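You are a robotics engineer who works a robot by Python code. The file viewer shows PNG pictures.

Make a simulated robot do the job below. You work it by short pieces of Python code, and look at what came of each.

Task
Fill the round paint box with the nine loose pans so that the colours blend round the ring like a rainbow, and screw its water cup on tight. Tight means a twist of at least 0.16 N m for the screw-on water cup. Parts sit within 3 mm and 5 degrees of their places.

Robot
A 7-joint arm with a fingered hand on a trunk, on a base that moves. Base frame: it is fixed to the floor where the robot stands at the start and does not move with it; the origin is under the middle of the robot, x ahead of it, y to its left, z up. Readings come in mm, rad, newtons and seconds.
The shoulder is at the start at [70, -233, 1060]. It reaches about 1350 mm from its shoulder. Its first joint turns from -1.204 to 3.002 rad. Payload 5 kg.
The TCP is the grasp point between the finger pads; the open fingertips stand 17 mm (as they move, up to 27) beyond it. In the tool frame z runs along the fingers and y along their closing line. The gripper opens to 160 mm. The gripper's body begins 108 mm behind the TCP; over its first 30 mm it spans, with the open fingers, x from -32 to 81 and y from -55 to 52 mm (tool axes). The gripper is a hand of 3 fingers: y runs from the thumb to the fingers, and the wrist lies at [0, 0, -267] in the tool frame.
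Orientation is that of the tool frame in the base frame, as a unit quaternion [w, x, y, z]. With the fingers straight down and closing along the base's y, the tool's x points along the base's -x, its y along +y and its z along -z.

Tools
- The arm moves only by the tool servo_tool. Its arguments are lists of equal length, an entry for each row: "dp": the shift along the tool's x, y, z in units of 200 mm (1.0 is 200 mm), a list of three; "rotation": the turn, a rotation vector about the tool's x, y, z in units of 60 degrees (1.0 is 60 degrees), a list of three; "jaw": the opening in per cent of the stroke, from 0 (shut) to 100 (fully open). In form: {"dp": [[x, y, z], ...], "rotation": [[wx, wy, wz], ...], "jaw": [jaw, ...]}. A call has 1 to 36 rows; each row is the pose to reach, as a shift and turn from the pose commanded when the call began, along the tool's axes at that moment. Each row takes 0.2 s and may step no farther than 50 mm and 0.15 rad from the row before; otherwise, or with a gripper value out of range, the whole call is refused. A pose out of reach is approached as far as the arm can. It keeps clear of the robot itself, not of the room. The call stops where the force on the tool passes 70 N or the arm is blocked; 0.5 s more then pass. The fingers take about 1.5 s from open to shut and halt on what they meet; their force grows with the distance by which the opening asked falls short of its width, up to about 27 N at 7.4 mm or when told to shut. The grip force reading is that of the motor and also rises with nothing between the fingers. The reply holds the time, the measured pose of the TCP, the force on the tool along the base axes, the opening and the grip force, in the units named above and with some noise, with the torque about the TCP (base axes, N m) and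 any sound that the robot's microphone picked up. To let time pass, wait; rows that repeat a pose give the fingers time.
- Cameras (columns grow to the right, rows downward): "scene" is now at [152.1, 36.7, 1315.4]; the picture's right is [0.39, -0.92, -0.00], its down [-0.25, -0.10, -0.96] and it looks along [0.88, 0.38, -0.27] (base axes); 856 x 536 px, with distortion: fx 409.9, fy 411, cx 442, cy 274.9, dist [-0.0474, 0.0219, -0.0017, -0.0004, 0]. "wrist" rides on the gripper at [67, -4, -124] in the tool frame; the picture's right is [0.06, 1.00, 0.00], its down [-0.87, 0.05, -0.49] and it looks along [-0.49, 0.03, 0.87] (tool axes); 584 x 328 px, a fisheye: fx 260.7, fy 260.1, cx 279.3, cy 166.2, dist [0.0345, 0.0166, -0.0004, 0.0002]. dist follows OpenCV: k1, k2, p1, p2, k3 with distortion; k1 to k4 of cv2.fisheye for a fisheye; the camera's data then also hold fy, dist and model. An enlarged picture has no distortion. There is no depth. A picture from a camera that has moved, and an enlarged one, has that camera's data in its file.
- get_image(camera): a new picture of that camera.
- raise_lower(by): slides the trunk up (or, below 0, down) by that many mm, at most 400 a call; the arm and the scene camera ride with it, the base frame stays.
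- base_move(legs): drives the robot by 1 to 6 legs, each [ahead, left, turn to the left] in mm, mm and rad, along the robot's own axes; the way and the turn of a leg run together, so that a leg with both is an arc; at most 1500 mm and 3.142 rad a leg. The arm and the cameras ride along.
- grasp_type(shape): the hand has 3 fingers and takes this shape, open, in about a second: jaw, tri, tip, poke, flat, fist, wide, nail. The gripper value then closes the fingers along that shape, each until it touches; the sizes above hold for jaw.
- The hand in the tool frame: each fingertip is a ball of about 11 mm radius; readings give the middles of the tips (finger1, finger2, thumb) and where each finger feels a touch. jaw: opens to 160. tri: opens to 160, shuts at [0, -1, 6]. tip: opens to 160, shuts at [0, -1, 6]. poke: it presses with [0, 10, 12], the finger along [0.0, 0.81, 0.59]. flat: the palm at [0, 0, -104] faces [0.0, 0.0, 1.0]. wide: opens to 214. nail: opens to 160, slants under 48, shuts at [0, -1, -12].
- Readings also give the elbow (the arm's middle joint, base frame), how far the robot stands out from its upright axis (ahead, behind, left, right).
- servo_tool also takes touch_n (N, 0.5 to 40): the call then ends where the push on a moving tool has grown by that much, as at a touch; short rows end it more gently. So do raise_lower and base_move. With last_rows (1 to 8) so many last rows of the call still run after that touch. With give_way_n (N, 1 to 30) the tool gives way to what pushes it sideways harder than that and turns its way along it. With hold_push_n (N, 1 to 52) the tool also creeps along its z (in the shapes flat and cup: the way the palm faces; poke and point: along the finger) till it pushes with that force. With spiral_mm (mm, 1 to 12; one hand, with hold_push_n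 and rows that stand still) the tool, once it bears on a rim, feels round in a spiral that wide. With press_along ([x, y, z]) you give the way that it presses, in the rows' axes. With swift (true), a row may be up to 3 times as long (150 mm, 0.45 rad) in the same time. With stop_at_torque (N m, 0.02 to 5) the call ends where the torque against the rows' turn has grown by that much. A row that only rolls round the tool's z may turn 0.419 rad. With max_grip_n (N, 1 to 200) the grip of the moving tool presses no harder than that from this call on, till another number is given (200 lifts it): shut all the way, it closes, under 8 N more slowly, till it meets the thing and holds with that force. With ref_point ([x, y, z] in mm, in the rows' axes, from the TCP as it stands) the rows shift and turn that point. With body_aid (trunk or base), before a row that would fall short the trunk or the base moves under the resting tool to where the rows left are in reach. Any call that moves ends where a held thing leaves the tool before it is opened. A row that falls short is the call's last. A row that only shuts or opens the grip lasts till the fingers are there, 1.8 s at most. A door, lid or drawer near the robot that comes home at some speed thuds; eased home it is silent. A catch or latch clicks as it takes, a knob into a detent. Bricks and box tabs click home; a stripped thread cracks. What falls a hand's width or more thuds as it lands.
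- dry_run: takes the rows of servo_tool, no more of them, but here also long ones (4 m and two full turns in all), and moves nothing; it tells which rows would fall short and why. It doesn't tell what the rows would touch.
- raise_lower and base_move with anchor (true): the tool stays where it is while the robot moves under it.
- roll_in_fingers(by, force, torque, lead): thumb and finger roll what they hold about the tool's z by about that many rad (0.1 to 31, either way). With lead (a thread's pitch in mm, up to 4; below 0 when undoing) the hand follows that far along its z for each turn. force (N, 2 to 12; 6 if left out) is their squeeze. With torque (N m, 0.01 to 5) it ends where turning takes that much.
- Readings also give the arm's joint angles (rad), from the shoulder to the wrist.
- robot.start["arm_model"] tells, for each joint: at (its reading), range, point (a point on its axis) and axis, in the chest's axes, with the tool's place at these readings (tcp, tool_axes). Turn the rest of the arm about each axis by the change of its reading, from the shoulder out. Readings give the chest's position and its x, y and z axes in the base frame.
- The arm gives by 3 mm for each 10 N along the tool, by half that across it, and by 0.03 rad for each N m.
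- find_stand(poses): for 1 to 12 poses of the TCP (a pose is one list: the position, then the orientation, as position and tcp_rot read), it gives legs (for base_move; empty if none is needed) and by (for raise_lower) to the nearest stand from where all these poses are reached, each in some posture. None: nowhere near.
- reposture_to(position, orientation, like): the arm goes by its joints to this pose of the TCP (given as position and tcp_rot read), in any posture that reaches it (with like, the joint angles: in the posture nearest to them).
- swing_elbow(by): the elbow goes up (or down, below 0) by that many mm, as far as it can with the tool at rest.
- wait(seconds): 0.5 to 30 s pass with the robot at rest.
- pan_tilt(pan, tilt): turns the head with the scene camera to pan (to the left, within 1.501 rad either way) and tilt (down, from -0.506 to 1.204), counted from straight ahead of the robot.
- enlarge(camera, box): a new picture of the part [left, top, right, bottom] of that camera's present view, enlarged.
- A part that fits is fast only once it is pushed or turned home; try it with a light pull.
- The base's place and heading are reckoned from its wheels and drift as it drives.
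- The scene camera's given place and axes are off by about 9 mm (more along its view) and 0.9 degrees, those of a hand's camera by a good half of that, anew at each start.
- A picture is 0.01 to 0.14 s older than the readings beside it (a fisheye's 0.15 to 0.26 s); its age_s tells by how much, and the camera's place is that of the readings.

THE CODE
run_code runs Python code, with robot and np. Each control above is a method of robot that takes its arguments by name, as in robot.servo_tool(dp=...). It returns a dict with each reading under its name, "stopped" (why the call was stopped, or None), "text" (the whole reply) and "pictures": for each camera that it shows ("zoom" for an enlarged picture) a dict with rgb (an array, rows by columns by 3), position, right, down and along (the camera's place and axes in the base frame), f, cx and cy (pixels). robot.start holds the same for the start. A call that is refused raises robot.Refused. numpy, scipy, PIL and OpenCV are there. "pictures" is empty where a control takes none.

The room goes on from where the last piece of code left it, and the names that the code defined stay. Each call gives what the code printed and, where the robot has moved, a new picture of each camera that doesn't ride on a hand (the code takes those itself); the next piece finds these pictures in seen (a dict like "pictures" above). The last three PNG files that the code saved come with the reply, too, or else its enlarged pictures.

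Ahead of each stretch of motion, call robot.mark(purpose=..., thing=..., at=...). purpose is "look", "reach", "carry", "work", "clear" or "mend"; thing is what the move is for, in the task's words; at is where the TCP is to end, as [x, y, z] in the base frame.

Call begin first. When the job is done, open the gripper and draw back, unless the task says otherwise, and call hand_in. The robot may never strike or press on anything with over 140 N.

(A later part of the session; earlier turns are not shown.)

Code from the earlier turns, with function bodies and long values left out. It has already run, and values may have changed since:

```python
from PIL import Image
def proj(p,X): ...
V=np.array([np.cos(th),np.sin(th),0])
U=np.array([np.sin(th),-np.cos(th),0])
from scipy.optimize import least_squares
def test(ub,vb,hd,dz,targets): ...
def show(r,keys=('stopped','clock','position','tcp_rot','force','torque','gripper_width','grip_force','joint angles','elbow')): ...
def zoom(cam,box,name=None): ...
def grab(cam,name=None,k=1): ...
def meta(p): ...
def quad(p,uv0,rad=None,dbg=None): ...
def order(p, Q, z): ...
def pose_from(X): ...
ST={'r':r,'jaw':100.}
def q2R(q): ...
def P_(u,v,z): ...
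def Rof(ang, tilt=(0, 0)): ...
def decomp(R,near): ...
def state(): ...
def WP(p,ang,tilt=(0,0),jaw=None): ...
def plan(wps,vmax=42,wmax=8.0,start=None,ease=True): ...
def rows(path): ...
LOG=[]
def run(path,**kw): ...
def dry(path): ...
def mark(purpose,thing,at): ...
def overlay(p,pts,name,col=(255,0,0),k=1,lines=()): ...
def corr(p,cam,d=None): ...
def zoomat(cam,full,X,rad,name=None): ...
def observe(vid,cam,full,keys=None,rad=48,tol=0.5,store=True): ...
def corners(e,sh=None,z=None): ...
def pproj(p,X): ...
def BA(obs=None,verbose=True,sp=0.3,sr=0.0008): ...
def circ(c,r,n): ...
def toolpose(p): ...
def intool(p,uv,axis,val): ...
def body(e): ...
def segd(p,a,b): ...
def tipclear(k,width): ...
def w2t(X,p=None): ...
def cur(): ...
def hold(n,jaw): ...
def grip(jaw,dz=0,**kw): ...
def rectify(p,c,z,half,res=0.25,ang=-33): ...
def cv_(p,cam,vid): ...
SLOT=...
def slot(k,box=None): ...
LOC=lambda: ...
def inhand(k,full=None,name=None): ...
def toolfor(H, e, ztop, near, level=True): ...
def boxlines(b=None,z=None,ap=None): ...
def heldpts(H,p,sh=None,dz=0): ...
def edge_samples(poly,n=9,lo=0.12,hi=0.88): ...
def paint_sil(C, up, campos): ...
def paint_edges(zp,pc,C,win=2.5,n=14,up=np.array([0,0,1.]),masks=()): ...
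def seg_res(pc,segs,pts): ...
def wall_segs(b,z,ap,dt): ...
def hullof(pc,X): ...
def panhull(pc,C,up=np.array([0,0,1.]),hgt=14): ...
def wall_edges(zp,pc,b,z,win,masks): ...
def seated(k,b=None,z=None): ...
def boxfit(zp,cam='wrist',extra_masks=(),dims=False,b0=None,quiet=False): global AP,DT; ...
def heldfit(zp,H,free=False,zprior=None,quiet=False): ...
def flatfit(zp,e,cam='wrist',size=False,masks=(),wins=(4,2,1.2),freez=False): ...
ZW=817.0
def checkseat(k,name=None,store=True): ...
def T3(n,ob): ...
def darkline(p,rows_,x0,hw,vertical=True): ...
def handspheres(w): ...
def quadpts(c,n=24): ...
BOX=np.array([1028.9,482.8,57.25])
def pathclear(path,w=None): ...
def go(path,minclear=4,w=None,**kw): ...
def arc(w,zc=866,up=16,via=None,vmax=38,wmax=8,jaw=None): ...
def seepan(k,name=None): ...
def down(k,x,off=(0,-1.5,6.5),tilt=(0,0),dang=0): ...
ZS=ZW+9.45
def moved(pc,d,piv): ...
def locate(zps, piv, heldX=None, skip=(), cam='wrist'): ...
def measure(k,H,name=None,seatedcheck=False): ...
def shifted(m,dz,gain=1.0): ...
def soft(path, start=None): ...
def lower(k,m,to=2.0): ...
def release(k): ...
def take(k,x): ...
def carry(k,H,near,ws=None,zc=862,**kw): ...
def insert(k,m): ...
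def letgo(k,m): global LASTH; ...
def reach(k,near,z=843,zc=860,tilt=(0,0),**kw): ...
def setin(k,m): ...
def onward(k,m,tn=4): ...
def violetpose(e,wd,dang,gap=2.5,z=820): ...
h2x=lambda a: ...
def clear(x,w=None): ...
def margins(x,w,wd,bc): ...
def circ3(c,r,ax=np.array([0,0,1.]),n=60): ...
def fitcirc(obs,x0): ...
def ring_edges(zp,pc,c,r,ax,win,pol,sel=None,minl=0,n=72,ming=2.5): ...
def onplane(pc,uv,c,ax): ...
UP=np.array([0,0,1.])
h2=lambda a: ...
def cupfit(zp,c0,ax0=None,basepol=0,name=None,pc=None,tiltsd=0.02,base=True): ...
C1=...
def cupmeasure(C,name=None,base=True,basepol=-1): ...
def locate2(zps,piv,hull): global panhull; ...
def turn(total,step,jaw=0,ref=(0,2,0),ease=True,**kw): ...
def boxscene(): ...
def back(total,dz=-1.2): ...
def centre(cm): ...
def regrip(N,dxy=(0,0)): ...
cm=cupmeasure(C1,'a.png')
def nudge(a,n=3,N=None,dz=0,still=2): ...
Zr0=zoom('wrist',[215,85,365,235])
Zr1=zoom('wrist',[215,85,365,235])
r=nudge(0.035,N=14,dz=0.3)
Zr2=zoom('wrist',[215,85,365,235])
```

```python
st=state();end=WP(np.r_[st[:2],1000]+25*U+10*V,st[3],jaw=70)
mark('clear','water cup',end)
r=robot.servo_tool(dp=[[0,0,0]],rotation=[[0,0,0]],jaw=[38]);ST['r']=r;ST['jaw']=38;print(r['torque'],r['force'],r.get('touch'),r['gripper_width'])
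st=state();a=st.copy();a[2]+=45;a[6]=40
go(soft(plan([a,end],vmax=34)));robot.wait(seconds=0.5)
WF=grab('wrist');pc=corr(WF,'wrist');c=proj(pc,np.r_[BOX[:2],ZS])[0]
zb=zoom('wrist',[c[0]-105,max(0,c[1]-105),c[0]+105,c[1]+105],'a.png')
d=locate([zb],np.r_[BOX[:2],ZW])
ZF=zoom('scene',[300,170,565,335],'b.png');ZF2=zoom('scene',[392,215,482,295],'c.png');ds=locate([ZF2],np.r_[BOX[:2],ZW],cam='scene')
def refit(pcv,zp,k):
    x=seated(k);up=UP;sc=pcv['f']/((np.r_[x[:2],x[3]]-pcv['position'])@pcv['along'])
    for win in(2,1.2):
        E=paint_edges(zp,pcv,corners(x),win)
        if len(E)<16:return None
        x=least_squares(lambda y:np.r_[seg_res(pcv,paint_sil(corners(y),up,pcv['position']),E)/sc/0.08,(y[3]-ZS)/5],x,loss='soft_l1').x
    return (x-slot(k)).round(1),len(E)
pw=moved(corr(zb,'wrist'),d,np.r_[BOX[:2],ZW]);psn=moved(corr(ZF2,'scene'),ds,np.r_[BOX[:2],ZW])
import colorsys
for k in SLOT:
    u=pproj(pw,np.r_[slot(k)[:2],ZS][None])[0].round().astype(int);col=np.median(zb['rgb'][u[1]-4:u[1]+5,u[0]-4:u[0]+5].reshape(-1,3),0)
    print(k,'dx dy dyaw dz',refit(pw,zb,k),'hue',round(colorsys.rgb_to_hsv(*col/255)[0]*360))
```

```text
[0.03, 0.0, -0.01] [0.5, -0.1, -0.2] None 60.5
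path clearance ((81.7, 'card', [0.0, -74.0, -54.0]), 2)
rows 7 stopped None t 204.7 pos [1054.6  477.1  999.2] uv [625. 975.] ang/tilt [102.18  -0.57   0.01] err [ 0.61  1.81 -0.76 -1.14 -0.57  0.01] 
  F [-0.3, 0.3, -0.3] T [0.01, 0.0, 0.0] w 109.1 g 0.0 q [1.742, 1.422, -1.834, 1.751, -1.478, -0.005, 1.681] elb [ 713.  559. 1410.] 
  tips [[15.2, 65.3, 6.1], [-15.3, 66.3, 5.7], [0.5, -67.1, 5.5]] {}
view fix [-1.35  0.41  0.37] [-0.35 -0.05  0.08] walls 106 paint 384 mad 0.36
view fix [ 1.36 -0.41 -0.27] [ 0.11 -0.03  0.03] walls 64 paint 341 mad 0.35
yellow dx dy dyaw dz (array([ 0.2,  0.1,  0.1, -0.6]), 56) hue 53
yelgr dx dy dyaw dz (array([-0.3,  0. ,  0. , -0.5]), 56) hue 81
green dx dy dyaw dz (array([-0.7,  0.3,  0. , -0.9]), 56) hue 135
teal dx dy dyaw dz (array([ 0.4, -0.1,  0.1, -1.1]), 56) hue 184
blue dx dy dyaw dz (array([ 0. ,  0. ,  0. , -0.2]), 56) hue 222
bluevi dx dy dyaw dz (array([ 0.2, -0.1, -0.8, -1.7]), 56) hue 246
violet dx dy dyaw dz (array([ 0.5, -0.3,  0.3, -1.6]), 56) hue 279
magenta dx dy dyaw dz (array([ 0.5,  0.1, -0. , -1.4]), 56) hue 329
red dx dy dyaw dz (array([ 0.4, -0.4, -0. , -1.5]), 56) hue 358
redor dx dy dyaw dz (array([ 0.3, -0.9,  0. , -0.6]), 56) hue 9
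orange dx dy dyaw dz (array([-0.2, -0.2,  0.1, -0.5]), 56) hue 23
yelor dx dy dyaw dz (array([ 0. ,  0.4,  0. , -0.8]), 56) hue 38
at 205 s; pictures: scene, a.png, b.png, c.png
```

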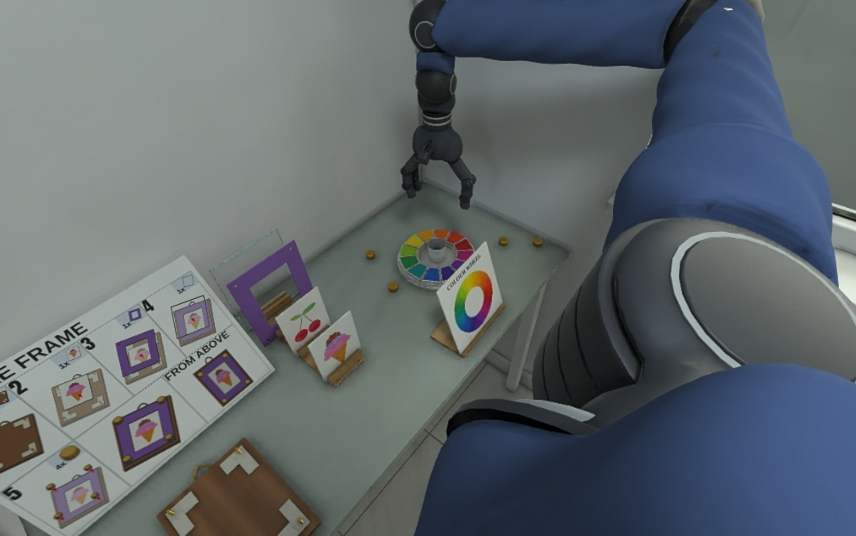

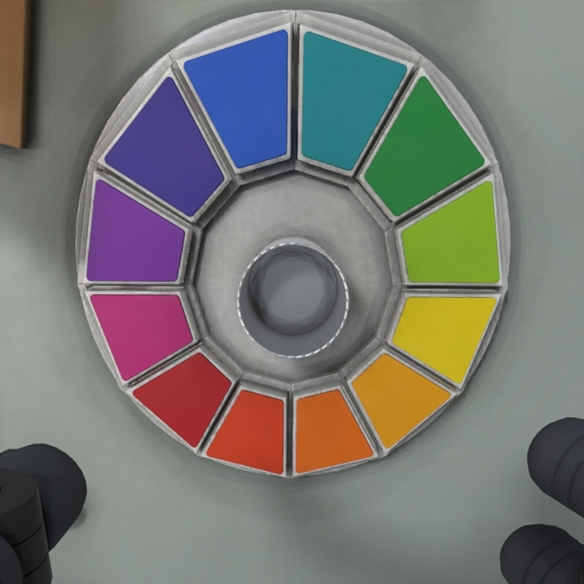

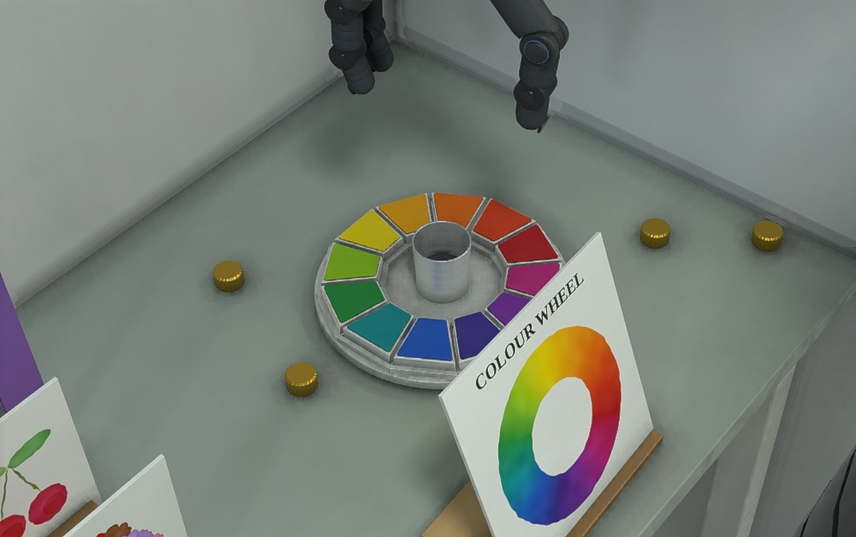

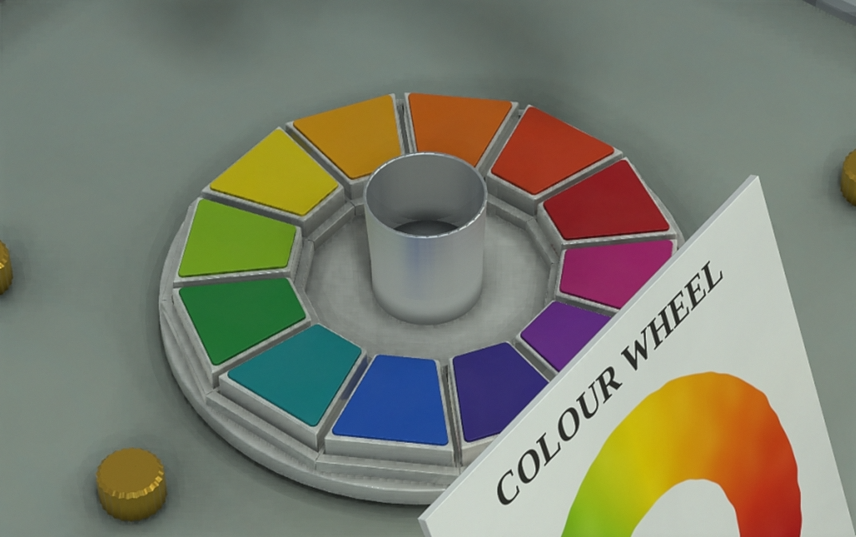

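Request:
hand_in()

```text
Handed in.
```

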